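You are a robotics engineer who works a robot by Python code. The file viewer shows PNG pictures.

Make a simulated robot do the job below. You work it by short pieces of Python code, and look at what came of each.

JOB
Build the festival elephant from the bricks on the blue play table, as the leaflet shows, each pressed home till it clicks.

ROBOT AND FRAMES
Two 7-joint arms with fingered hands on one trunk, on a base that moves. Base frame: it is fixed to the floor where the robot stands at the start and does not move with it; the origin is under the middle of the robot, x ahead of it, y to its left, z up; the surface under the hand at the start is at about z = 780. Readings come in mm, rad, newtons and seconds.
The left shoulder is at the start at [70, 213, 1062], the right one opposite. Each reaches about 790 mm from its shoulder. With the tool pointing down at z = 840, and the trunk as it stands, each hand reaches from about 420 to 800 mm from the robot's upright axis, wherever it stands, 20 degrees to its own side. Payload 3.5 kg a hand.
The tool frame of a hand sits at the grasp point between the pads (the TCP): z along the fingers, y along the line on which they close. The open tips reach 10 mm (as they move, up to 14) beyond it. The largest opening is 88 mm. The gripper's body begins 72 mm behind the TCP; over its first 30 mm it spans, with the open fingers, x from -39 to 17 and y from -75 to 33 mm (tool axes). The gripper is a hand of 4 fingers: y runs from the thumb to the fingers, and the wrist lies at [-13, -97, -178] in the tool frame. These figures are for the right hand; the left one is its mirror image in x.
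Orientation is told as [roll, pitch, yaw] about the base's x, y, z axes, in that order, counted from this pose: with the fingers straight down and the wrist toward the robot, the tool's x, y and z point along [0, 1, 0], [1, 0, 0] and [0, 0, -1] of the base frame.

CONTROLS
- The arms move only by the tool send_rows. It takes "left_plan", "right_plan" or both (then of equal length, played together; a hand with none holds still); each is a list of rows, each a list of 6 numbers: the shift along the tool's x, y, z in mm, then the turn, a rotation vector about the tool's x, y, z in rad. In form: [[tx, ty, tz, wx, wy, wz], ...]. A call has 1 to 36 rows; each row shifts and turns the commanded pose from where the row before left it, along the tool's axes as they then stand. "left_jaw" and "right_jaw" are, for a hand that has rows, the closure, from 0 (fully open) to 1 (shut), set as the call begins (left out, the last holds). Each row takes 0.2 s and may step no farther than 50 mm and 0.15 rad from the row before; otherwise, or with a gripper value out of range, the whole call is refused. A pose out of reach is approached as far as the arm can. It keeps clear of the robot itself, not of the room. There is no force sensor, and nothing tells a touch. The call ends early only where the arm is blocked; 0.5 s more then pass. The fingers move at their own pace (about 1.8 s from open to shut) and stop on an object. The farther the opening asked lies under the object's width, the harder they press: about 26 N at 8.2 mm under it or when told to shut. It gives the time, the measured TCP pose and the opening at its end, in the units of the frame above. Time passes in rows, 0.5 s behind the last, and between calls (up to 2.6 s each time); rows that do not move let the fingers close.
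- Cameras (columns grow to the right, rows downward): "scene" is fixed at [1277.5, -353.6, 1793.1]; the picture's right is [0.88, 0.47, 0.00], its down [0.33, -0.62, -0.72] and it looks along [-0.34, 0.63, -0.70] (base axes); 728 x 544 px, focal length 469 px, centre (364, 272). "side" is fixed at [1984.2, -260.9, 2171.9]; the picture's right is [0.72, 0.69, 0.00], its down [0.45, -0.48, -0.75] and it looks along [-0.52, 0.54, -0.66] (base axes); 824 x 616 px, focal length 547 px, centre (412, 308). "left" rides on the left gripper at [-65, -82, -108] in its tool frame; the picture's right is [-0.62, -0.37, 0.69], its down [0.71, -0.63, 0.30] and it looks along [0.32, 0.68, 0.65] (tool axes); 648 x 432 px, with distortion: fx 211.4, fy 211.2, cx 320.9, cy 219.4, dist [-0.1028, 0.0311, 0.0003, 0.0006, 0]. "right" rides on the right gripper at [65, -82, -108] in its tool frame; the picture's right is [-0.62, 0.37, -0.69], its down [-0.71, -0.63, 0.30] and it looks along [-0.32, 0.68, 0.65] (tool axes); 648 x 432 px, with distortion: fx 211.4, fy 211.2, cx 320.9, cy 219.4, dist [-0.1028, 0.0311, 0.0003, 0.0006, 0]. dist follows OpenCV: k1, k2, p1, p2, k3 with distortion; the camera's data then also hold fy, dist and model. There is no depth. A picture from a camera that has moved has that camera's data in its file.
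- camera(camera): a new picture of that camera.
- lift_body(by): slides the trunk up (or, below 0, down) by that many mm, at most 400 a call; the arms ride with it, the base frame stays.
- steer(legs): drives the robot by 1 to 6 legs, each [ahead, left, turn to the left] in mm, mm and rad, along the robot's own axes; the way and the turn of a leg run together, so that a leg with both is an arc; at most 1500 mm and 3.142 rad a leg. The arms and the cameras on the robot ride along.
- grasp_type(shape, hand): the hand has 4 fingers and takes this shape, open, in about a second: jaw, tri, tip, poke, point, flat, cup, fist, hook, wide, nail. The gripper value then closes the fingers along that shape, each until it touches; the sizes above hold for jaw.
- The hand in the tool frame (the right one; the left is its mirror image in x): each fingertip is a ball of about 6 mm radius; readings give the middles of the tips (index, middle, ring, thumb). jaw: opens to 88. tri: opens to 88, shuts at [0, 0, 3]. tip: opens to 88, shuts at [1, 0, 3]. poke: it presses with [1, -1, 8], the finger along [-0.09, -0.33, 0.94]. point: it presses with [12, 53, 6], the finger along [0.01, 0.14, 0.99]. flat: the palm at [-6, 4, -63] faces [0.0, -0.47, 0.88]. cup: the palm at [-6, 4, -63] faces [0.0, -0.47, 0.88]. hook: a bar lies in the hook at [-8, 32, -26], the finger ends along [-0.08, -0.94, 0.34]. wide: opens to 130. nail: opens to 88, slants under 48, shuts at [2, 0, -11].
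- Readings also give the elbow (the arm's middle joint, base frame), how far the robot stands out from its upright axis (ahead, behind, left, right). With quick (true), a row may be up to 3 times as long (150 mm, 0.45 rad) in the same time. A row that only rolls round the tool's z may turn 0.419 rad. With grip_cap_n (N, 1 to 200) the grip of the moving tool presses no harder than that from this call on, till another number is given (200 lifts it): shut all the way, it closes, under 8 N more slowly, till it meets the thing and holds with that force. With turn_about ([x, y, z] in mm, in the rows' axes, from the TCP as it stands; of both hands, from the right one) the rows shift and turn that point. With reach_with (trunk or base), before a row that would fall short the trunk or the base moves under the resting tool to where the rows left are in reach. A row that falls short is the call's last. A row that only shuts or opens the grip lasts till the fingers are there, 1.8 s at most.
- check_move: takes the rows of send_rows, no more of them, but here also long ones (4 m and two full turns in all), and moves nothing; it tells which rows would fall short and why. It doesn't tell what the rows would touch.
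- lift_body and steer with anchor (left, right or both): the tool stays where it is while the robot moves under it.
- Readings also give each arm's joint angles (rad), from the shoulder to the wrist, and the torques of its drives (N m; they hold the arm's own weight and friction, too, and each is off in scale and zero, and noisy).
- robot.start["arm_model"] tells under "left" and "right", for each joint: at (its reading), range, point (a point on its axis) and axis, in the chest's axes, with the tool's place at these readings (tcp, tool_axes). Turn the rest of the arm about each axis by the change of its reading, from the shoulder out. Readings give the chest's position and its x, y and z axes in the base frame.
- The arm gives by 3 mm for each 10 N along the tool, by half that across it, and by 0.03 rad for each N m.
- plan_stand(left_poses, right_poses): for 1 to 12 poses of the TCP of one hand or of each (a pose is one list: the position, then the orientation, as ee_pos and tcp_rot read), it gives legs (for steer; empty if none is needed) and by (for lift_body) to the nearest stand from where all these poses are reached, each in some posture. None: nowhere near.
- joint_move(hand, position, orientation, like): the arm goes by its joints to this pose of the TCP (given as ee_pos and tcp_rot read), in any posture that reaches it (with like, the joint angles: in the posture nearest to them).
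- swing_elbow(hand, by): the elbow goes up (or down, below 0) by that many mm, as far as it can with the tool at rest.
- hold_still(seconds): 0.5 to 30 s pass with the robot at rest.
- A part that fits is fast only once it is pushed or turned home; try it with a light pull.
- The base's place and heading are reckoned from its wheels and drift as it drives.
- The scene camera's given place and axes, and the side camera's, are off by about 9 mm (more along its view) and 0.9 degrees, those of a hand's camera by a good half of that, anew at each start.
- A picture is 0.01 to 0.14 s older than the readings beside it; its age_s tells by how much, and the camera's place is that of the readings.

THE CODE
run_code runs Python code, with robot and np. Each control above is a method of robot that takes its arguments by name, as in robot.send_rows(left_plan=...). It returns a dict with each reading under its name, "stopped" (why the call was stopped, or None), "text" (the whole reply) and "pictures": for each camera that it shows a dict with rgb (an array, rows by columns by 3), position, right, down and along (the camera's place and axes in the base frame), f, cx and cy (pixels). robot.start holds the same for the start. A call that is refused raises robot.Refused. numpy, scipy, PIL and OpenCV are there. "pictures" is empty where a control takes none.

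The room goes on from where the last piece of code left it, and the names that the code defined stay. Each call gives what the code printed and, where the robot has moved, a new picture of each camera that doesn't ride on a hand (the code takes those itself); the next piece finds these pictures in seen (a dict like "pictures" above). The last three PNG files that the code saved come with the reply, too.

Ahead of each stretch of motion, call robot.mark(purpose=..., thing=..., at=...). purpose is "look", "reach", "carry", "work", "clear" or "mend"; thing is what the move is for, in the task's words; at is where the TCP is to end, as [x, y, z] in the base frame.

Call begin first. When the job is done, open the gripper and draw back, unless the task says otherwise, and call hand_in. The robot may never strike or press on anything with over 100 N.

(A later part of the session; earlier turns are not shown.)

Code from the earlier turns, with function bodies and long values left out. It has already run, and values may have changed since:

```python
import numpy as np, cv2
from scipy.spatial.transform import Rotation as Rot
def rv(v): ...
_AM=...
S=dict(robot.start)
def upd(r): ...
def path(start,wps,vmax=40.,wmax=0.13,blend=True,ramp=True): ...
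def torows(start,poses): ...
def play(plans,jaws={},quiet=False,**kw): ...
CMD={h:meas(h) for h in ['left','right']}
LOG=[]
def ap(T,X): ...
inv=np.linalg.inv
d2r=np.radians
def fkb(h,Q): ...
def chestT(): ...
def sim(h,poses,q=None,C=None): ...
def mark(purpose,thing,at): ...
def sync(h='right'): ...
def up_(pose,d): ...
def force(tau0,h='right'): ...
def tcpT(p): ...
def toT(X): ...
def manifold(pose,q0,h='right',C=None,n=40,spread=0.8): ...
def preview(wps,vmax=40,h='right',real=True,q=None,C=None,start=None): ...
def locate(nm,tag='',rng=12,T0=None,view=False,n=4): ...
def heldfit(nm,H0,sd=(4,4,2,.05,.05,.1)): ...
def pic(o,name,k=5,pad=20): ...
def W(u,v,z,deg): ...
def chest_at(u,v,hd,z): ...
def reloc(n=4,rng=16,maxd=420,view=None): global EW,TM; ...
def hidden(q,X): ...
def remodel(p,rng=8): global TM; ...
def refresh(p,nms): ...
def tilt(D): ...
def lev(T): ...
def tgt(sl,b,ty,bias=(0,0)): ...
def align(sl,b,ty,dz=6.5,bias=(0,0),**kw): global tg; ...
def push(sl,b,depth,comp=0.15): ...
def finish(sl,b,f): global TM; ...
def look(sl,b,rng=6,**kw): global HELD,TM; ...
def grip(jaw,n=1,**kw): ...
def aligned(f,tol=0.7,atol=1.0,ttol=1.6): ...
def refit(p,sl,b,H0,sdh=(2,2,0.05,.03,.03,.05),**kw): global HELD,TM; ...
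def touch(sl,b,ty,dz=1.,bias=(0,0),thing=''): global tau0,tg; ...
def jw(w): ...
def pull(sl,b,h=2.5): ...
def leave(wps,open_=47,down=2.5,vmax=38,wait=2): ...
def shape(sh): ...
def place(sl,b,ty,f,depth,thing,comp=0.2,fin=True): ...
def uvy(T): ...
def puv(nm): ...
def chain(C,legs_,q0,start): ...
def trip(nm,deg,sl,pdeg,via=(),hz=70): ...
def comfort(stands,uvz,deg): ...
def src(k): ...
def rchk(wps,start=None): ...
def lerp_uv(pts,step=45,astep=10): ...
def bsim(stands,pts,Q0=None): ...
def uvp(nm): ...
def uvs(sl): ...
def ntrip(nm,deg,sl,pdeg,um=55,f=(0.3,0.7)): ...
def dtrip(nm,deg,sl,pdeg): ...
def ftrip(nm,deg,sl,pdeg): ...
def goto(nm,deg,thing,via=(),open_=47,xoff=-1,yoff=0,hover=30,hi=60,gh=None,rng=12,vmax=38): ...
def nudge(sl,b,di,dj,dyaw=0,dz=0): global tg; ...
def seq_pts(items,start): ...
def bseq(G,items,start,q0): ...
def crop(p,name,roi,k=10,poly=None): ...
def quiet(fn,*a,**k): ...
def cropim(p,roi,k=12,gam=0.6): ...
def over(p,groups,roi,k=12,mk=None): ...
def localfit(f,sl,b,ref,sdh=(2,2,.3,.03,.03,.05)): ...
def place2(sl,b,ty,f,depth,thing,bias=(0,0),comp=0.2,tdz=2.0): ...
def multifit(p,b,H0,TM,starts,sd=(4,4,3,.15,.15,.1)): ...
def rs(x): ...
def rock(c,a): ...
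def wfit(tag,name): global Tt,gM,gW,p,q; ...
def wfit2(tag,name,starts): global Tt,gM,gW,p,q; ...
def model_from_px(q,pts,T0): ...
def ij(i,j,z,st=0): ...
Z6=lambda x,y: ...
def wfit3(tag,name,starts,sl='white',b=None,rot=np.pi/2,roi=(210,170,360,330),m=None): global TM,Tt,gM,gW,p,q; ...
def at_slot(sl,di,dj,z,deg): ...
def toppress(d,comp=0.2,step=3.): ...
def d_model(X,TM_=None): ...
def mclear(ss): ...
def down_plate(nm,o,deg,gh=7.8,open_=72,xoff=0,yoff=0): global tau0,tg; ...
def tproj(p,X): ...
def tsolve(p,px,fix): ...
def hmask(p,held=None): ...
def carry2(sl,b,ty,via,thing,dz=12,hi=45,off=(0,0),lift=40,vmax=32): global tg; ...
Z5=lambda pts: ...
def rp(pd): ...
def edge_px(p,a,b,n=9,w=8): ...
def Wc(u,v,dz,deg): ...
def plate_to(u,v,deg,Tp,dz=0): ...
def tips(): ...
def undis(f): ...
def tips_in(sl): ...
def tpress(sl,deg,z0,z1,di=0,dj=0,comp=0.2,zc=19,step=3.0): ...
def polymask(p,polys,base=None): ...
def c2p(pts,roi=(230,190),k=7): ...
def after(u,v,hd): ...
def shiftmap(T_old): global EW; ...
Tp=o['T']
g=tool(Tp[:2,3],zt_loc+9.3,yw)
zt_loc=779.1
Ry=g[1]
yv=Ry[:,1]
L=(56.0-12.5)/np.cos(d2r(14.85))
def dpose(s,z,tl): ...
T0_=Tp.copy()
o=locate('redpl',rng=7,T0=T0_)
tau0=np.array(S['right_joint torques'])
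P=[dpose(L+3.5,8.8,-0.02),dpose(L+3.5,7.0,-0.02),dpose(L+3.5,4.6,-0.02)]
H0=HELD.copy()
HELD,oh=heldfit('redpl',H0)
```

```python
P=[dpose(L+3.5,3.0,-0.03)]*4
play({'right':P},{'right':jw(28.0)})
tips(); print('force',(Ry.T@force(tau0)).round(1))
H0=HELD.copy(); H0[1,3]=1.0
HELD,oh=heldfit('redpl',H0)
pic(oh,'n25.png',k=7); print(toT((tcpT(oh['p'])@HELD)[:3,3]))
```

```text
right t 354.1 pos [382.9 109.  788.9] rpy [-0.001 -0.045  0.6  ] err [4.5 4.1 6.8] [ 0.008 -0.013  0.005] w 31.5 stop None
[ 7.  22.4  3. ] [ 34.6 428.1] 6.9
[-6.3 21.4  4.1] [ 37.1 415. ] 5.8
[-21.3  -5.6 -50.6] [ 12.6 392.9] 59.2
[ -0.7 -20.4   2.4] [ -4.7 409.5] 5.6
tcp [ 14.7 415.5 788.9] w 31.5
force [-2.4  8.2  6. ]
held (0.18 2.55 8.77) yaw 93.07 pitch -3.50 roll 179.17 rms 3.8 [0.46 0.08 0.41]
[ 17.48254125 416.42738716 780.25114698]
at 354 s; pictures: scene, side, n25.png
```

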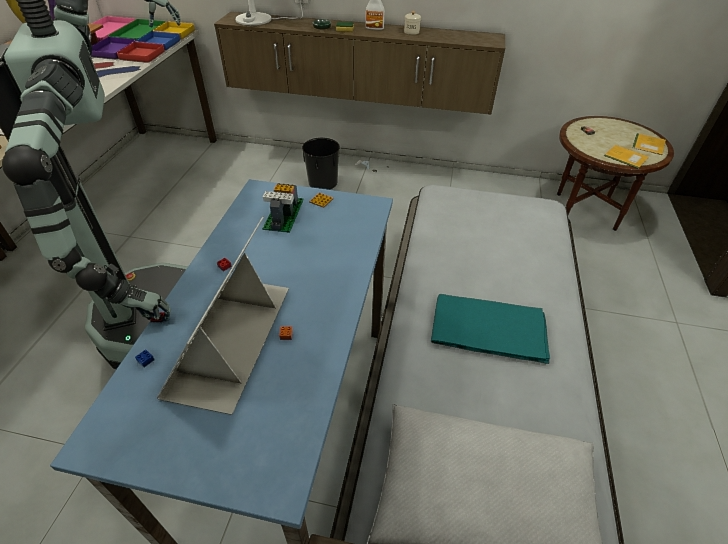

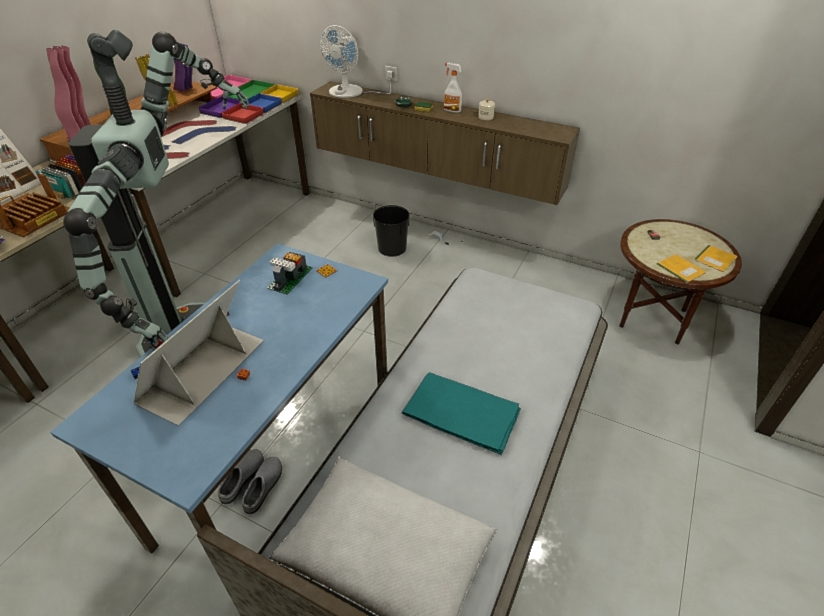

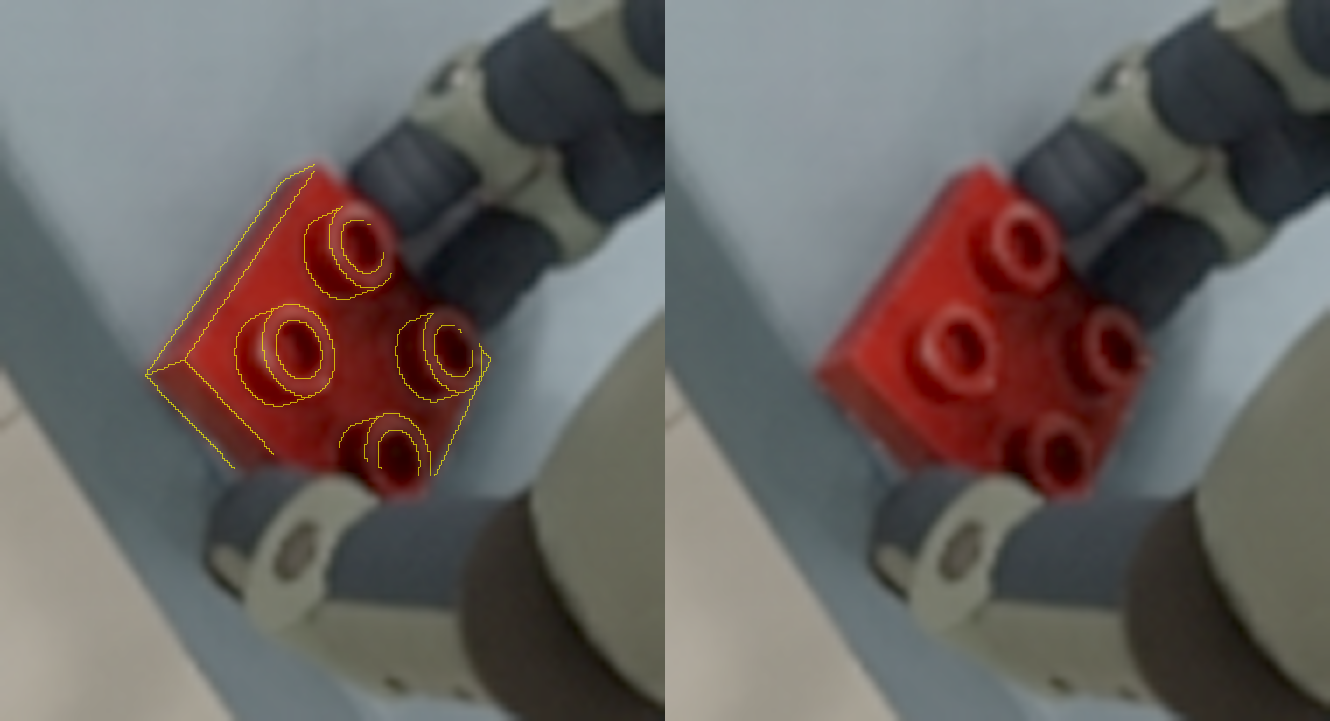

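```python
P=[dpose(L+2,7,-0.04),dpose(L,10.5,-0.045),dpose(L-2,13.5,-0.05),dpose(L-9,16,-0.05),dpose(L-18,17.5,-0.05)]
mark('carry','red 2x2 plate',P[-1][0])
play({'right':P})
tips()
HELD,oh=heldfit('redpl',HELD)
pic(oh,'n26.png',k=7); print(toT((tcpT(oh['p'])@HELD)[:3,3]))
```

```text
right t 355.7 pos [398.3 116.5 798.5] rpy [-0.001 -0.055  0.597] err [ 2.1 -0.5  1.9] [ 0.002 -0.005  0.002] w 27.0 stop None
[ 7.6 19.8  2.9] [ 49. 430.] 16.7
[-7.4 19.3  3.9] [ 52.4 415.4] 15.7
[-21.  -6. -49.] [ 28.7 395. ] 67.1
[  0.4 -19.5   3. ] [ 12.9 412.9] 14.4
tcp [ 31.7 417.5 798.5] w 27.0
held (0.34 2.56 12.76) yaw 91.55 pitch -11.55 roll -178.38 rms 3.8 [0.53 0.07 0.47]
[ 34.7557728  418.65929577 785.90260479]
at 356 s; pictures: scene, side, n26.png
```

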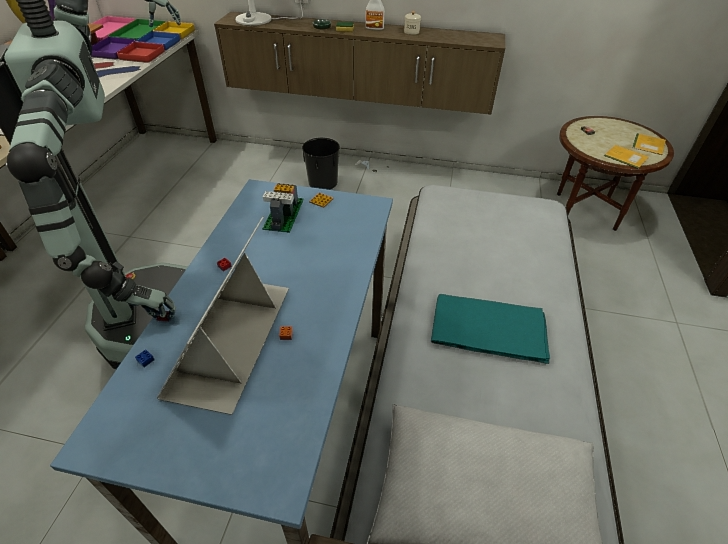

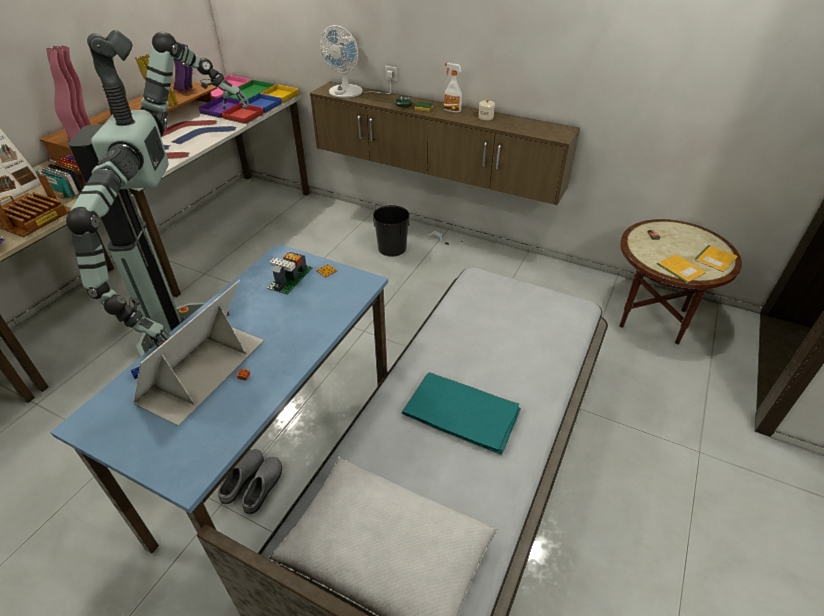

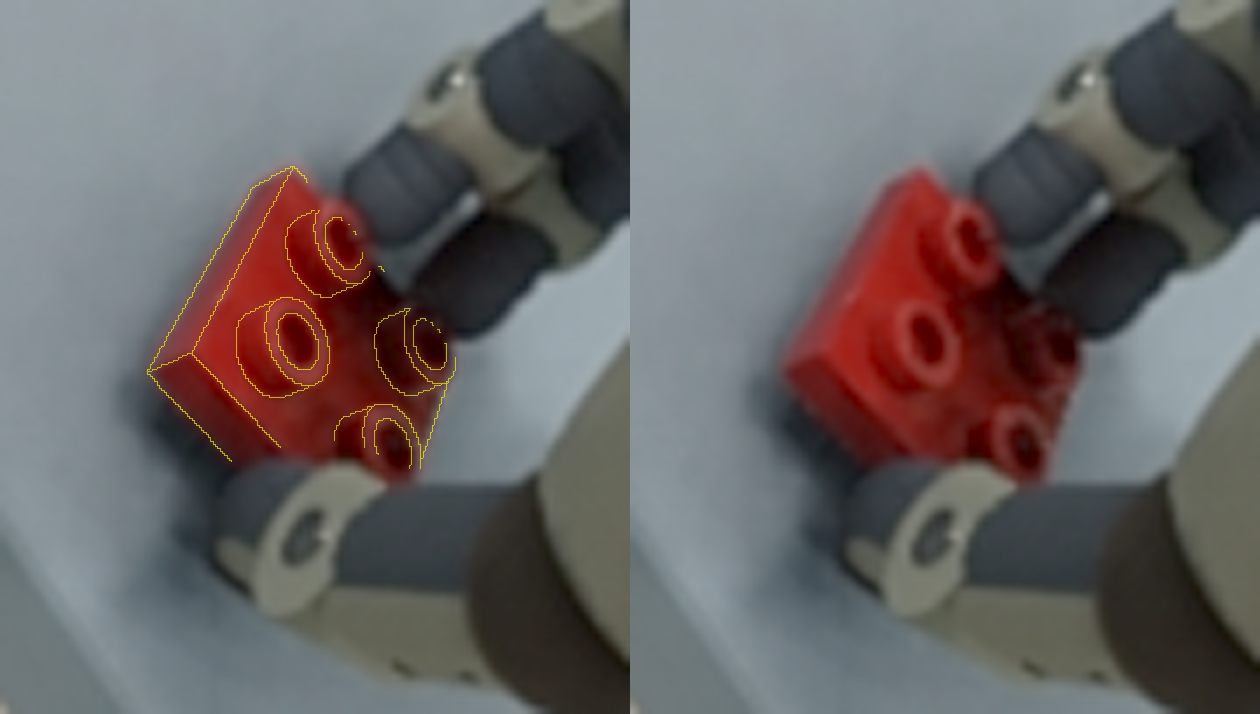

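```python
mark('mend','red 2x2 plate',dpose(L-18,8,0)[0])
play({'right':[dpose(L-18,14,-0.04),dpose(L-18,11,-0.03)]})
play({'right':[dpose(L-18,10.5,-0.02),dpose(L-18,9.0,0.0),dpose(L-18,7.6,0.02)]},{'right':jw(36)})
tips()
H0=HELD.copy(); H0[:3,:3]=Rot.from_euler('ZYX',[90,0,180],degrees=True).as_matrix(); H0[:3,3]=[0.3,2,9.8]
HELD,oh=heldfit('redpl',H0)
pic(oh,'n27.png',k=7); print(toT((tcpT(oh['p'])@HELD)[:3,3]))
ss=preview([W(38,520,789,35),W(38,700,789,52),W(38,1060,789,52),W(9,1113,789,52)])
```

```text
right t 356.5 pos [399.3 119.1 793.2] rpy [ 0.001 -0.039  0.598] err [3.1 2.1 3.1] [ 0.006 -0.007  0.004] w 27.4 stop None
right t 357.6 pos [399.9 118.2 790.6] rpy [0.001 0.017 0.599] err [3.7 1.2 3.9] [ 0.003 -0.002  0.004] w 34.3 stop None
[ 6.7 21.9  2.3] [ 53.1 430.7] 7.9
[-7.1 23.1  3.5] [ 57.9 417.7] 6.7
[-20.6  -6.4 -48.1] [ 33.8 397.2] 58.8
[  0.  -25.1   2.9] [  9.5 412. ] 8.1
tcp [ 33.8 418.6 790.6] w 34.3
held (0.52 2.53 10.65) yaw 91.76 pitch 1.42 roll 179.62 rms 6.0 [0.38 0.07 0.37]
[ 35.89884271 419.70546044 779.90998399]
rows 19 e 186 leaf 44 self 105 q [ 2.94  2.54 -0.45  2.    0.25  0.64 -2.49] q4max 2.00 worst leaf (44, 4) lowest arm z 927
right hand would fall short: row 12, 13, 14, 15, 16, 17, 18 (row 12: joint 1, 2 at its end (1 is at the shoulder); short by 33.0 mm and 0.0 rad; another posture of the arm reaches the last pose; with reach_with the robot looks for a place from which the rows are in reach)
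at 358 s; pictures: scene, side, n27.png
```

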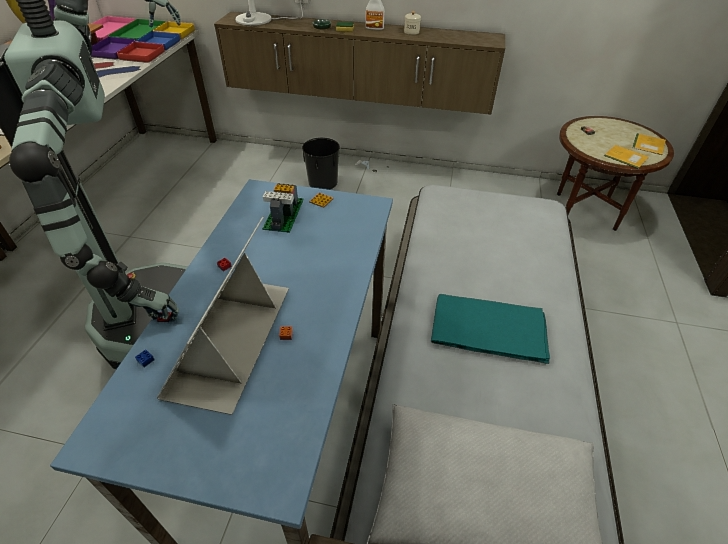

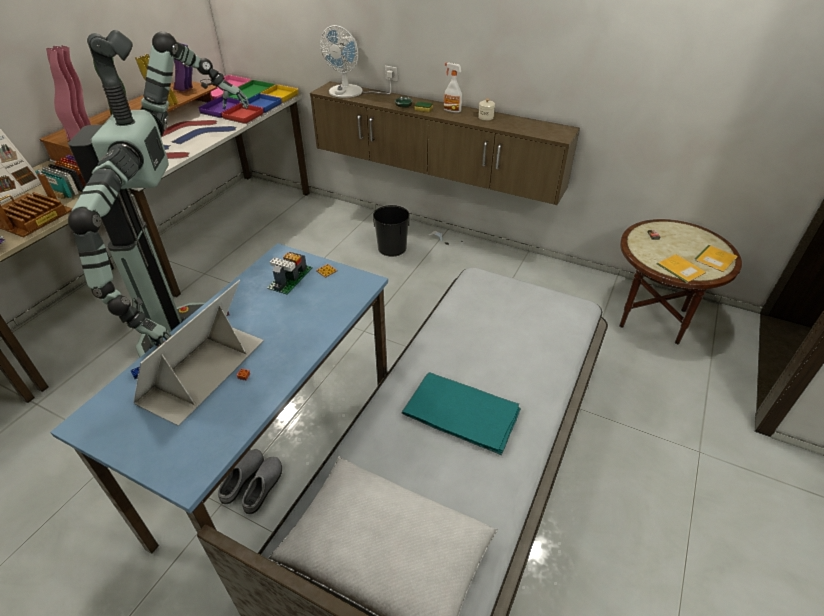

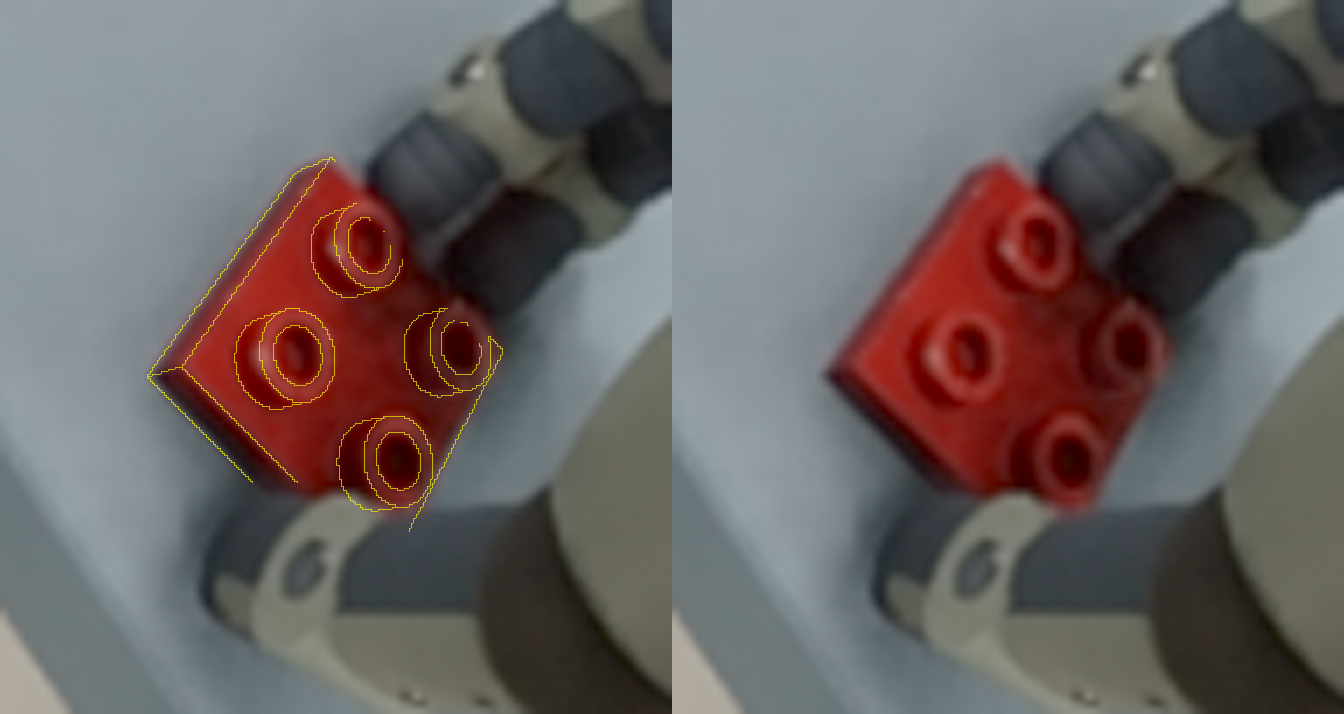

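```python
print(S['right_joint angles'], S['right_elbow'], toT(np.array(S['right_elbow'])))
q0=np.array(S['right_joint angles'])
Qm,dm_,ixm,zl=manifold(CMD['right'],q0,C=None)
print(len(Qm))
wps=[W(38,520,789,35),W(38,700,789,52),W(38,1060,789,52),W(9,1113,789,52)]
P=path(CMD['right'],wps,40)
P2=path(W(9,1113,789,52),[W(40,1080,830,55),W(150,960,920,85),W(205,907,893,92)],40)
rngs=_AM['right']['rng']
for qq in Qm[::max(1,len(Qm)//14)]:
    ss=sim('right',P+P2,q=qq)
    Qs=np.array([s['q'] for s in ss]); mg=np.minimum(Qs-rngs[:,0],rngs[:,1]-Qs)
    pp,RR,pts_,_=fkb('right',qq[None])
    el=ap(chestT(),pts_[0,3])
    print(qq.round(2),'elbow',toT(el).round(),'e %.0f'%max(s['e'] for s in ss),'mg',mg.min().round(2),mg.min(0).argmin()+1,'self %.0f'%min(s['self'] for s in ss),'leaf %.0f'%min(s['leaf'] for s in ss),Qs[len(P)-1].round(2))
```

```text
[2.054, 1.679, -0.351, 1.23, -0.501, -0.166, -1.306] [205.1, 86.5, 1228.3] [-160.6144986   452.76660924 1228.3       ]
39
[ 1.07  1.38  0.17  1.15 -0.86  0.05 -0.94] elbow [-111.  485. 1217.] e 0 mg 0.48 2 self 56 leaf 44 [ 1.41  0.08  0.7   1.31  0.27  0.46 -0.72]
[ 1.96  1.73 -0.16  1.25 -0.41 -0.18 -1.39] elbow [-175.  447. 1225.] e 226 mg 0.03 1 self 105 leaf 44 [ 2.94  2.54 -0.45  2.    0.25  0.64 -2.49]
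[ 2.    1.71 -0.24  1.24 -0.45 -0.17 -1.35] elbow [-169.  449. 1225.] e 226 mg 0.03 1 self 105 leaf 44 [ 2.94  2.54 -0.45  2.    0.25  0.64 -2.49]
[ 2.2   1.66 -0.54  1.23 -0.53 -0.14 -1.28] elbow [-158.  454. 1226.] e 226 mg 0.03 1 self 105 leaf 44 [ 2.94  2.54 -0.45  2.    0.25  0.64 -2.49]
[ 2.38  1.64 -0.75  1.23 -0.56 -0.13 -1.24] elbow [-153.  456. 1226.] e 226 mg 0.03 1 self 105 leaf 44 [ 2.94  2.54 -0.45  2.    0.25  0.64 -2.49]
[ 1.96  1.94  0.22  1.28 -0.04 -0.23 -1.71] elbow [-222.  435. 1206.] e 226 mg 0.03 1 self 105 leaf 44 [ 2.94  2.54 -0.45  2.    0.25  0.64 -2.49]
[ 1.08  1.37  0.12  1.14 -0.88  0.07 -0.92] elbow [-108.  488. 1215.] e 0 mg 0.46 2 self 54 leaf 44 [ 1.44  0.05  0.65  1.31  0.25  0.45 -0.67]
[ 2.14  1.67 -0.46  1.23 -0.51 -0.15 -1.29] elbow [-160.  453. 1226.] e 226 mg 0.03 1 self 105 leaf 44 [ 2.94  2.54 -0.45  2.    0.25  0.64 -2.49]
[ 1.07  1.37  0.14  1.15 -0.88  0.07 -0.92] elbow [-108.  487. 1216.] e 0 mg 0.46 2 self 54 leaf 44 [ 1.43  0.06  0.66  1.31  0.26  0.45 -0.69]
[ 1.08  1.24 -0.12  1.1  -1.02  0.22 -0.75] elbow [ -89.  508. 1201.] e 0 mg 0.31 2 self 41 leaf 44 [ 1.52 -0.1   0.41  1.32  0.17  0.41 -0.43]
[ 1.91  1.8   0.01  1.26 -0.29 -0.21 -1.49] elbow [-191.  441. 1221.] e 226 mg 0.03 1 self 105 leaf 44 [ 2.94  2.54 -0.45  2.    0.25  0.64 -2.49]
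[ 2.19  1.66 -0.53  1.23 -0.53 -0.14 -1.28] elbow [-158.  454. 1226.] e 226 mg 0.03 1 self 105 leaf 44 [ 2.94  2.54 -0.45  2.    0.25  0.64 -2.49]
[ 1.91  1.82  0.04  1.27 -0.26 -0.21 -1.52] elbow [-195.  440. 1219.] e 226 mg 0.03 1 self 105 leaf 44 [ 2.94  2.54 -0.45  2.    0.25  0.64 -2.49]
[ 2.19  1.66 -0.53  1.23 -0.53 -0.14 -1.28] elbow [-158.  454. 1226.] e 226 mg 0.03 1 self 105 leaf 44 [ 2.94  2.54 -0.45  2.    0.25  0.64 -2.49]
[ 2.02  1.7  -0.29  1.24 -0.46 -0.16 -1.34] elbow [-167.  450. 1226.] e 226 mg 0.03 1 self 105 leaf 44 [ 2.94  2.54 -0.45  2.    0.25  0.64 -2.49]
[ 1.95  1.74 -0.14  1.25 -0.4  -0.18 -1.4 ] elbow [-176.  446. 1224.] e 226 mg 0.03 1 self 105 leaf 44 [ 2.94  2.54 -0.45  2.    0.25  0.64 -2.49]
[ 1.92  1.79 -0.01  1.26 -0.3  -0.2  -1.48] elbow [-189.  442. 1221.] e 226 mg 0.03 1 self 105 leaf 44 [ 2.94  2.54 -0.45  2.    0.25  0.64 -2.49]
[ 2.03  2.04  0.34  1.27  0.14 -0.23 -1.86] elbow [-241.  435. 1191.] e 226 mg 0.03 1 self 105 leaf 44 [ 2.94  2.54 -0.45  2.    0.25  0.64 -2.49]
[ 2.77  1.63 -1.2   1.22 -0.61 -0.11 -1.2 ] elbow [-147.  460. 1226.] e 226 mg 0.03 1 self 105 leaf 44 [ 2.94  2.54 -0.45  2.    0.25  0.64 -2.49]
[ 1.08  1.37  0.12  1.14 -0.89  0.08 -0.91] elbow [-107.  488. 1215.] e 0 mg 0.45 2 self 54 leaf 44 [ 1.44  0.05  0.65  1.31  0.25  0.45 -0.67]
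at 358 s; pictures: none, as the robot has not moved
```

```python
def rtest(wps,vmax=40):
    P=path(CMD['right'],wps,vmax)
    t=robot.check_move(right_plan=torows(CMD['right'],P[:36]))['text'].split('\n')[0]
    ss=sim('right',P)
    return t[:150], 'sim e %.0f self %.0f'%(max(s['e'] for s in ss),min(s['self'] for s in ss)), ss[-1]['q'].round(2).tolist()
for y1,y2,u1 in [(15,15,38),(0,0,38),(-15,-15,38),(-30,-20,38),(15,15,60),(0,10,60),(15,35,50),(60,90,38)]:
    print(y1,y2,u1,rtest([W(u1,520,789,y1),W(40,700,789,y2),W(38,1000,789,max(y2,30)),W(9,1113,789,52)]))
print(_AM['right'].keys())
```

```text
15 15 38 ('every row is in reach', 'sim e 188 self 104', [2.94, 2.54, -0.49, 2.0, 0.17, 0.66, -2.53])
0 0 38 ('every row is in reach', 'sim e 188 self 105', [2.94, 2.54, -0.49, 2.0, 0.18, 0.66, -2.52])
-15 -15 38 ('every row is in reach', 'sim e 186 self 103', [2.94, 2.54, -0.66, 2.0, -0.13, 0.65, -2.67])
-30 -20 38 ('every row is in reach', 'sim e 186 self 103', [2.94, 2.54, -0.66, 2.0, -0.13, 0.65, -2.67])
15 15 60 ('right hand would fall short: row 12, 13, 14, 15, 16, 17, 18, 19 (row 12: joint 1, 2 at its end (1 is at the shoulder); short by 14.0 mm and 0.017 rad;', 'sim e 188 self 105', [2.94, 2.54, -0.49, 2.0, 0.17, 0.66, -2.53])
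0 10 60 ('right hand would fall short: row 12, 13, 14, 15, 16, 17, 18, 19 (row 12: joint 1, 2 at its end (1 is at the shoulder); short by 16.0 mm and 0.017 rad;', 'sim e 188 self 105', [2.94, 2.54, -0.48, 2.0, 0.18, 0.66, -2.52])
15 35 50 ('every row is in reach', 'sim e 187 self 105', [2.94, 2.54, -0.48, 2.0, 0.19, 0.65, -2.52])
60 90 38 ('right hand would fall short: row 11, 12, 13, 14, 15, 16, 17, 18, 19 (row 11: joint 1 at its end (1 is at the shoulder); short by 6.0 mm and 0.017 rad;', 'sim e 187 self 105', [2.94, 2.54, -0.47, 2.0, 0.2, 0.65, -2.51])
dict_keys(['at', 'pt', 'ax', 'tcp', 'R', 'rng'])
at 358 s; pictures: scene, side
```

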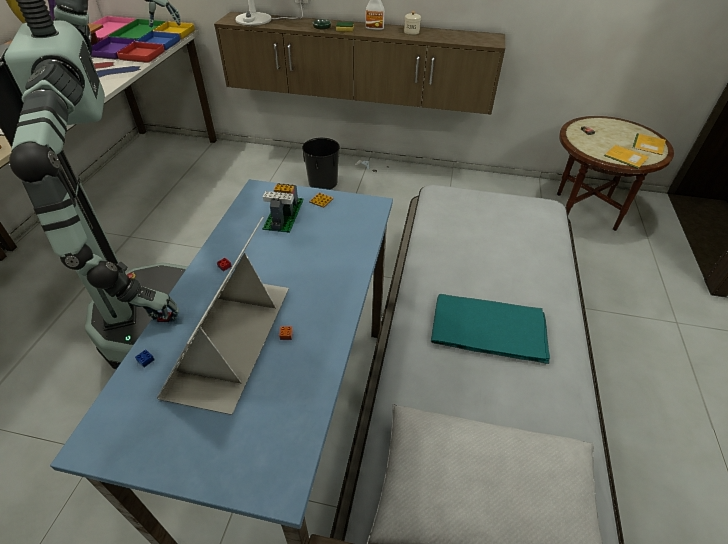

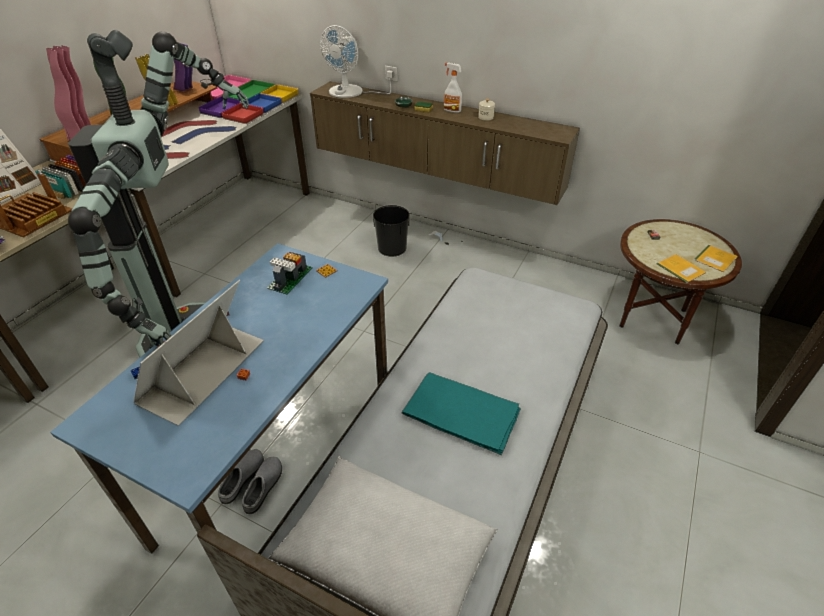

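```python
def Wt(u,v,z,deg,tl=0.02):
    a=W(u,v,z,deg); return (a[0],a[1]@rv(np.array([tl,0,0])))
c=CMD['right']; print(toT(c[0]))
wps=[Wt(34,450,787.2,14),Wt(36,590,787.8,10)]
print(rtest(wps+[Wt(40,700,789,12),W(38,1000,789,35),W(9,1113,789,52)]))
mark('work','red 2x2 plate: slide to the corner',W(9,1113,789,52)[0])
P=[c,c]+path(c,wps,28)
play({'right':P},{'right':jw(28.6)})
tips(); print(S['right_joint angles'])
HELD,oh=heldfit('redpl',HELD)
pic(oh,'n28.png',k=7); print(toT((tcpT(oh['p'])@HELD)[:3,3]))
```

```text
[ 29.89088531 418.6313895  786.7       ]
('every row is in reach', 'sim e 187 self 105', [2.94, 2.54, -0.48, 2.0, 0.19, 0.65, -2.52])
right t 360.3 pos [347.4 282.2 790.8] rpy [-0.002  0.013  0.51 ] err [1.8 1.4 3. ] [ 0.002 -0.007  0.   ] w 28.7 stop None
[ 7.2 20.   2.1] [ 56.6 601.3] 8.4
[-7.2 19.9  3.1] [ 59.  587.1] 7.5
[-20.6  -4.4 -52.3] [ 38.1 569.9] 63.2
[ -0.9 -20.1   1.5] [ 18.5 586.3] 9.6
tcp [ 38.2 590.7 790.8] w 28.7
[2.164, 1.665, -0.18, 1.796, -0.225, 0.422, -1.436]
held (-1.17 3.04 11.90) yaw 89.09 pitch 1.79 roll -180.00 rms 4.7 [0.5  0.08 0.48]
[ 41.21840245 590.05061944 778.8652596 ]
at 360 s; pictures: scene, side, n28.png
```

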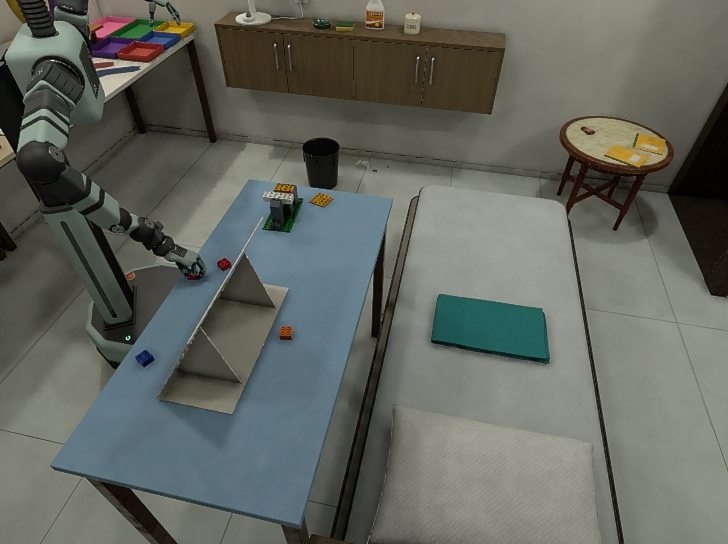

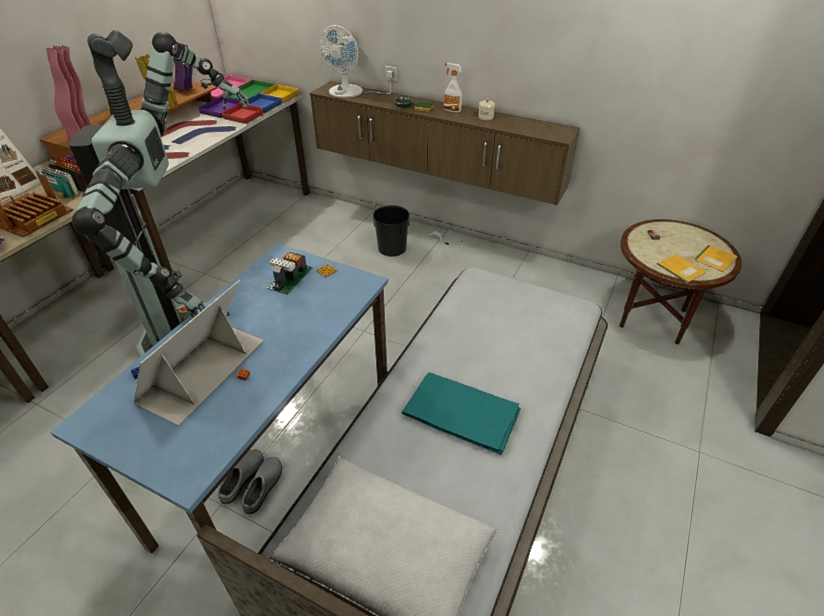

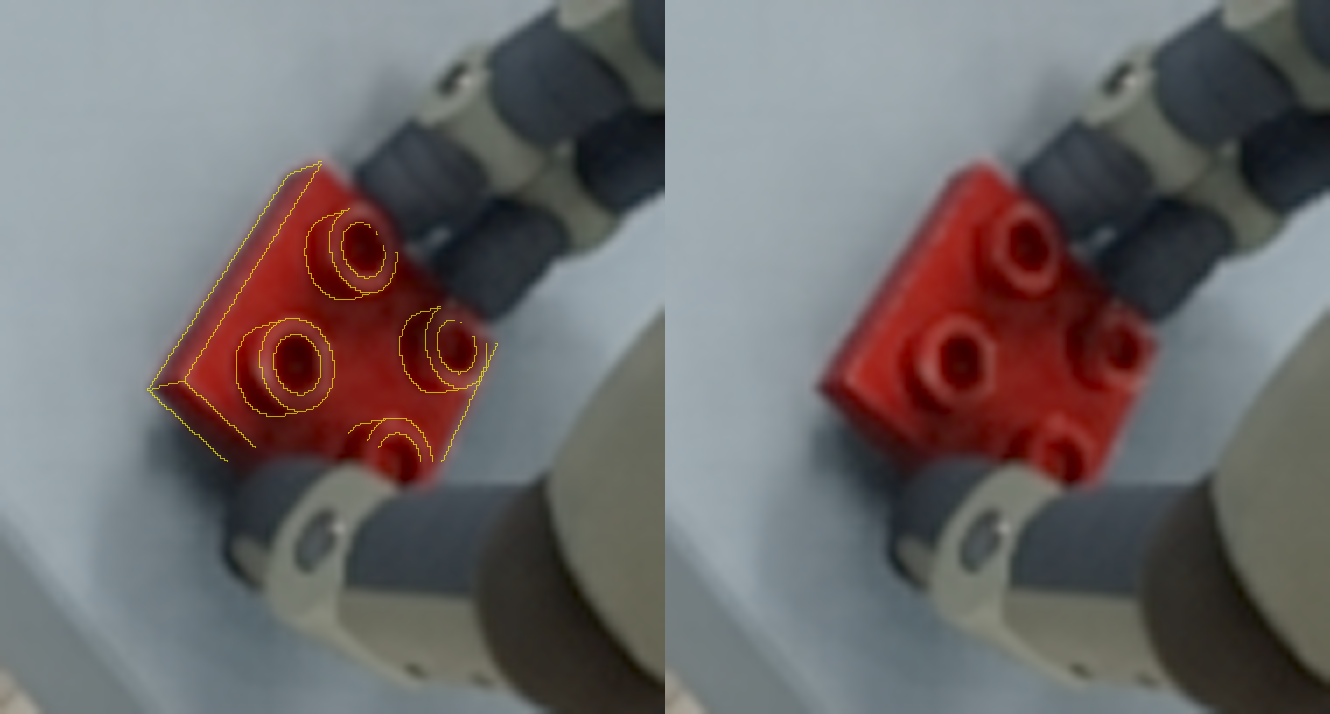

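```python
for y2,y3,u1 in [(12,35,38),(0,20,38),(-15,10,38),(20,45,38),(0,0,38),(-25,-10,38)]:
    print(y2,y3,rtest([Wt(u1,700,787,y2),Wt(38,900,787,y3),Wt(35,1050,787,45),W(9,1113,787,52),W(40,1080,830,55),W(150,960,920,85),W(205,907,893,92)]))
print(toT(np.array(S['right_elbow'])))
```

```text
12 35 ('right hand would fall short: row 8, 9, 10, 11, 12, 13, 14, 22, 23 (row 8: joint 1, 2 at its end (1 is at the shoulder); short by 26.0 mm and 0.052 rad', 'sim e 240 self 105', [2.94, 1.63, -0.19, 1.79, 0.7, -0.47, -2.26])
0 20 ('right hand would fall short: row 8, 9, 10, 11, 12, 13, 14 (row 8: joint 1, 2 at its end (1 is at the shoulder); short by 33.0 mm and 0.052 rad; anothe', 'sim e 236 self 103', [2.94, 1.62, -0.21, 1.8, 0.66, -0.46, -2.24])
-15 10 ('right hand would fall short: row 8, 9, 10, 11, 12, 13, 14, 15 (row 8: joint 1, 2 at its end (1 is at the shoulder); short by 39.0 mm and 0.087 rad; an', 'sim e 240 self 103', [2.94, 1.63, -0.19, 1.79, 0.7, -0.47, -2.26])
20 45 ('right hand would fall short: row 8, 9, 10, 11, 12, 13, 14, 16, 17, 22, 23 (row 8: joint 1, 2 at its end (1 is at the shoulder); short by 30.0 mm and 0', 'sim e 229 self 105', [2.94, 1.61, -0.22, 1.81, 0.62, -0.44, -2.22])
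0 0 ('right hand would fall short: row 7, 8, 9, 10, 11, 12, 13, 14, 15, 16 (row 7: joint 1, 2 at its end (1 is at the shoulder); short by 21.0 mm and 0.0 ra', 'sim e 246 self 103', [2.94, 1.76, -0.13, 1.75, 0.86, -0.39, -2.4])
-25 -10 ('right hand would fall short: row 8, 9, 10, 11, 13, 14, 15, 16, 17, 18, 19 (row 8: joint 1, 2 at its end (1 is at the shoulder); short by 40.0 mm and 0', 'sim e 247 self 103', [2.94, 1.7, -0.16, 1.77, 0.81, -0.45, -2.35])
[-145.80987644  459.99662742 1226.3       ]
at 360 s; pictures: scene, side
```

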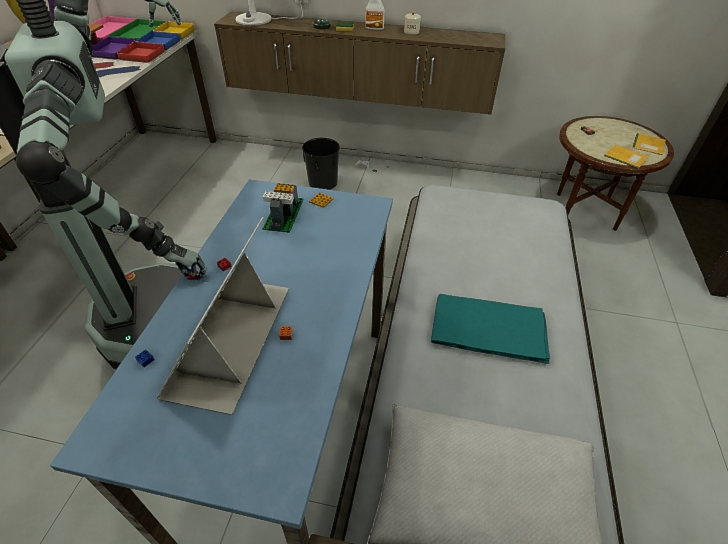

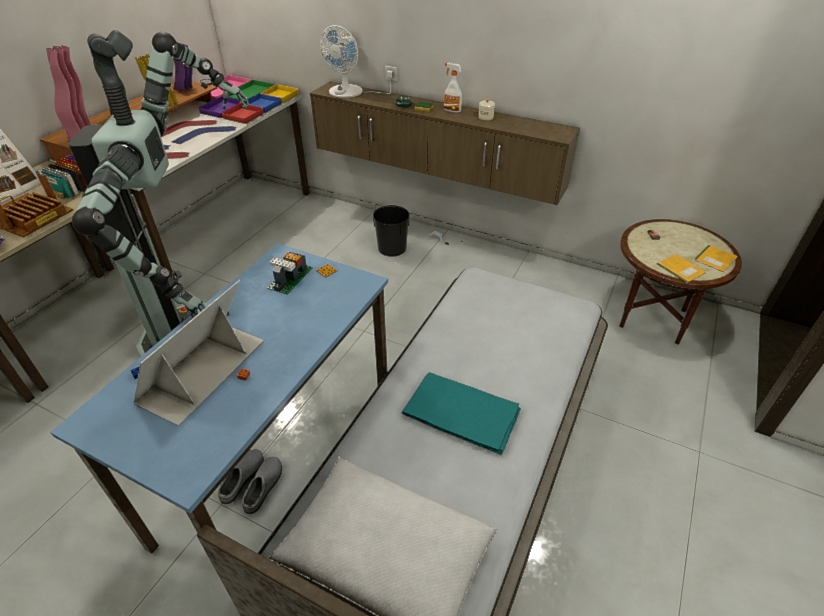

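```python
q0=np.array(S['right_joint angles'])
def Jac(q):
    pp,RR,pts_,_=fkb('right',q[None]); J=np.zeros((6,7))
    for k in range(7):
        dq=q.copy(); dq[k]+=1e-5
        p2,R2,_,_=fkb('right',dq[None])
        J[:3,k]=(p2[0]-pp[0])/1e-5/300; J[3:,k]=Rot.from_matrix(R2[0]@RR[0].T).as_rotvec()/1e-5
    return J,pp[0],RR[0],pts_[0]
def selfmotion(q0,sg,n=60,st=0.08):
    q=q0.copy(); J,p0,R0_,_=Jac(q); nprev=None; out=[]
    for i in range(n):
        J,pp,RR,pts_=Jac(q)
        nv=np.linalg.svd(J)[2][-1]
        if nprev is None: nv=nv*np.sign(nv[4])*sg
        elif nv@nprev<0: nv=-nv
        nprev=nv; q=q+st*nv
        for _ in range(2):
            J,pp,RR,pts_=Jac(q); e=np.r_[(p0-pp)/300,Rot.from_matrix(R0_@RR.T).as_rotvec()]
            q=q+np.linalg.pinv(J)@e
        out.append((q.copy(),toT(ap(chestT(),pts_[3]))))
        if (q<rngs[:,0]).any() or (q>rngs[:,1]).any(): break
    return out
for sg in (1,-1):
    print(sg)
    for q_,e_ in selfmotion(q0,sg)[::4]: print('  ',q_.round(2),e_.round())
print(_AM['right']['ax'].round(2),_AM['right']['pt'].round())
```

```text
1
   [ 2.13  1.69 -0.12  1.8  -0.2   0.42 -1.46] [-157.  455. 1225.]
   [ 2.11  1.85  0.06  1.8  -0.06  0.41 -1.59] [-193.  444. 1203.]
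   [ 2.17  2.04  0.19  1.8   0.1   0.41 -1.74] [-232.  442. 1174.]
   [ 2.25  2.22  0.3   1.79  0.26  0.43 -1.89] [-267.  452. 1140.]
   [ 2.35  2.39  0.42  1.79  0.42  0.46 -2.04] [-296.  471. 1105.]
   [ 2.45  2.56  0.54  1.78  0.57  0.52 -2.2 ] [-316.  500. 1070.]
-1
   [ 2.21  1.65 -0.24  1.8  -0.24  0.42 -1.42] [-147.  459. 1230.]
   [ 2.41  1.61 -0.48  1.79 -0.27  0.43 -1.39] [-139.  463. 1233.]
   [ 2.63  1.6  -0.71  1.79 -0.28  0.43 -1.38] [-136.  465. 1235.]
   [ 2.85  1.6  -0.94  1.79 -0.29  0.43 -1.37] [-134.  466. 1236.]
[[ 0.   -1.   -0.  ]
 [ 0.87  0.   -0.5 ]
 [ 0.5   0.12  0.86]
 [-0.86  0.16  0.48]
 [-0.49 -0.02 -0.87]
 [ 0.02 -1.    0.01]
 [ 0.61  0.   -0.8 ]] [[  68. -147.    0.]
 [  68. -215.   -0.]
 [ 112. -204.   76.]
 [ 217. -152.  248.]
 [ 260.   68.  253.]
 [ 323.   68.  218.]
 [ 356.   68.  174.]]
at 360 s; pictures: none, as the robot has not moved
```

```python
c=CMD['right']
def rt2(dz,vm,y2=12,y3=35,du=0):
    first=[up_(c,dz)] if dz else []
    P=(path(c,first,20) if first else [])
    st=P[-1] if P else c
    P=P+path(st,[Wt(38+du,700,787+dz,y2),Wt(38,900,787+dz,y3),Wt(35,1050,787+dz,45),W(9,1113,787+dz,52)],vm)
    t=robot.check_move(right_plan=torows(c,P[:36]))['text'].split('\n')[0]
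    return 'ok' if 'every row' in t else t[29:60]
for dz in (-150,-100,-60,-30,0,30,60,100,150):
    print(dz,[rt2(dz,vm,y2) for vm in (25,40) for y2 in (0,20)])
print(S['trunk travel left (down, up)'])
```

```text
-150 ['row 16, 17, 18, 19, 20, 21, 22,', 'row 17, 18, 19, 20, 21, 22, 23,', 'row 14, 15, 16, 17, 18, 19, 20,', 'row 14, 15, 16, 17, 18, 19, 20,']
-100 ['row 17, 18, 19, 20, 21, 22, 23,', 'row 17, 18, 19, 20, 21, 22, 23,', 'row 14, 15, 16, 17, 18, 19, 20,', 'row 14, 15, 16, 17, 18, 19, 20,']
-60 ['row 16, 17, 18, 19, 20, 21, 22,', 'row 16, 17, 18, 19, 20, 21, 22,', 'row 12, 13, 14, 15, 16, 17, 18,', 'row 12, 13, 14, 15, 16, 17, 18,']
-30 ['row 15, 16, 17, 18, 19, 20, 21,', 'row 15, 16, 17, 18, 19, 20, 21,', 'row 11, 12, 13, 14, 15, 16, 17,', 'row 11, 12, 13, 14, 15, 16, 17,']
0 ['row 12, 13, 14, 15, 16, 17, 18,', 'row 12, 13, 14, 15, 16, 17, 18,', 'row 8, 9, 10, 11, 12, 13, 14, 1', 'row 8, 9, 10, 11, 12, 13, 14, 1']
30 ['ok', 'ok', 'ok', 'ok']
60 ['ok', 'ok', 'ok', 'ok']
100 ['ok', 'ok', 'ok', 'ok']
150 ['ok', 'ok', 'ok', 'ok']
[-834.0, 6.0]
at 360 s; pictures: scene, side
```

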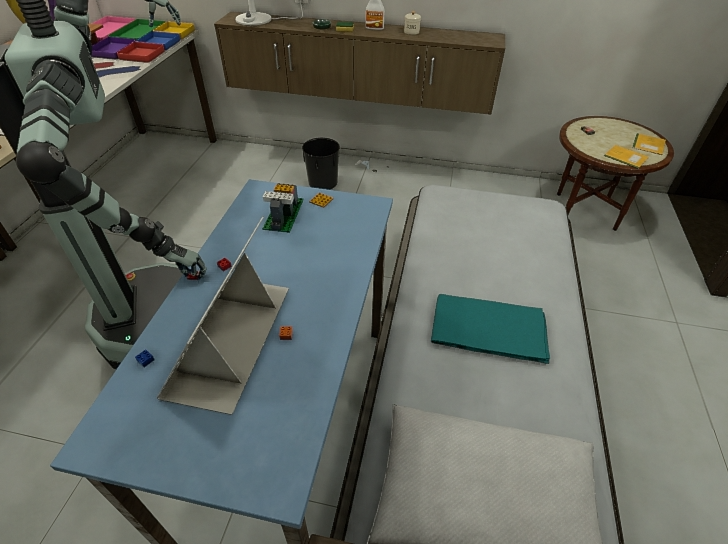

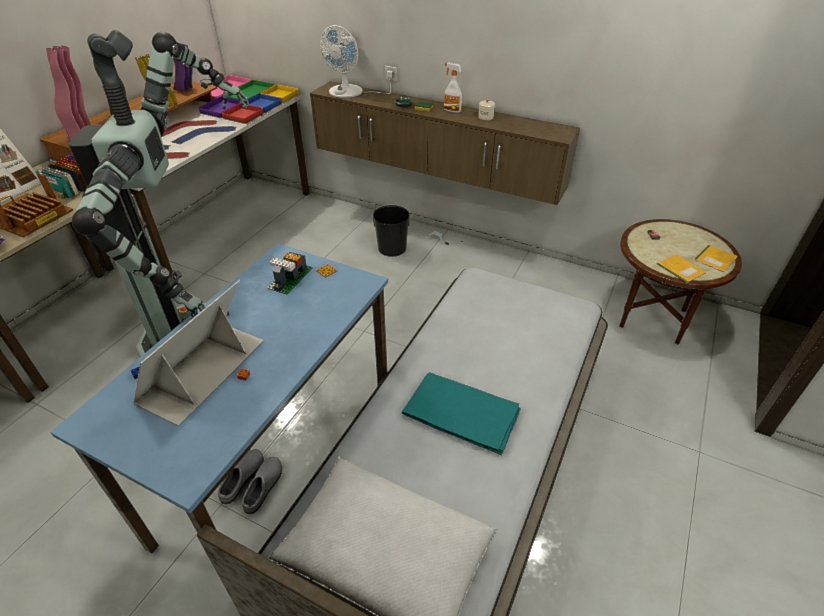

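```python
r=robot.lift_body(by=-60,anchor='right'); upd(r); LOG.append(r['text']); sync()
print(r['stopped'],S['chest position'],S['right_joint angles']); tips()
HELD,oh=heldfit('redpl',HELD)
pic(oh,'n29.png',k=6); print(toT((tcpT(oh['p'])@HELD)[:3,3]))
c=CMD['right']
print([rt2(0,vm,y2) for vm in (25,32,40) for y2 in (0,20)])
```

```text
None [-207.0, 384.2, 1213.0] [2.26, 1.19, -0.637, 1.965, -0.55, 0.501, -1.112]
[ 8.2 20.7  2.4] [ 57.1 602.6] 8.2
[-6.9 21.4  3.3] [ 60.4 587.9] 7.3
[-21.1  -5.4 -47.8] [ 37.1 569.5] 58.8
[  0.4 -20.6   3.4] [ 17.7 587.7] 7.8
tcp [ 38.1 590.9 790.9] w 28.6
held (-0.25 2.83 12.07) yaw 88.97 pitch 1.55 roll 179.50 rms 5.3 [0.45 0.08 0.43]
[ 40.8161602  591.12642231 778.79153722]
['ok', 'ok', 'ok', 'ok', 'ok', 'ok']
at 362 s; pictures: scene, side, n29.png
```

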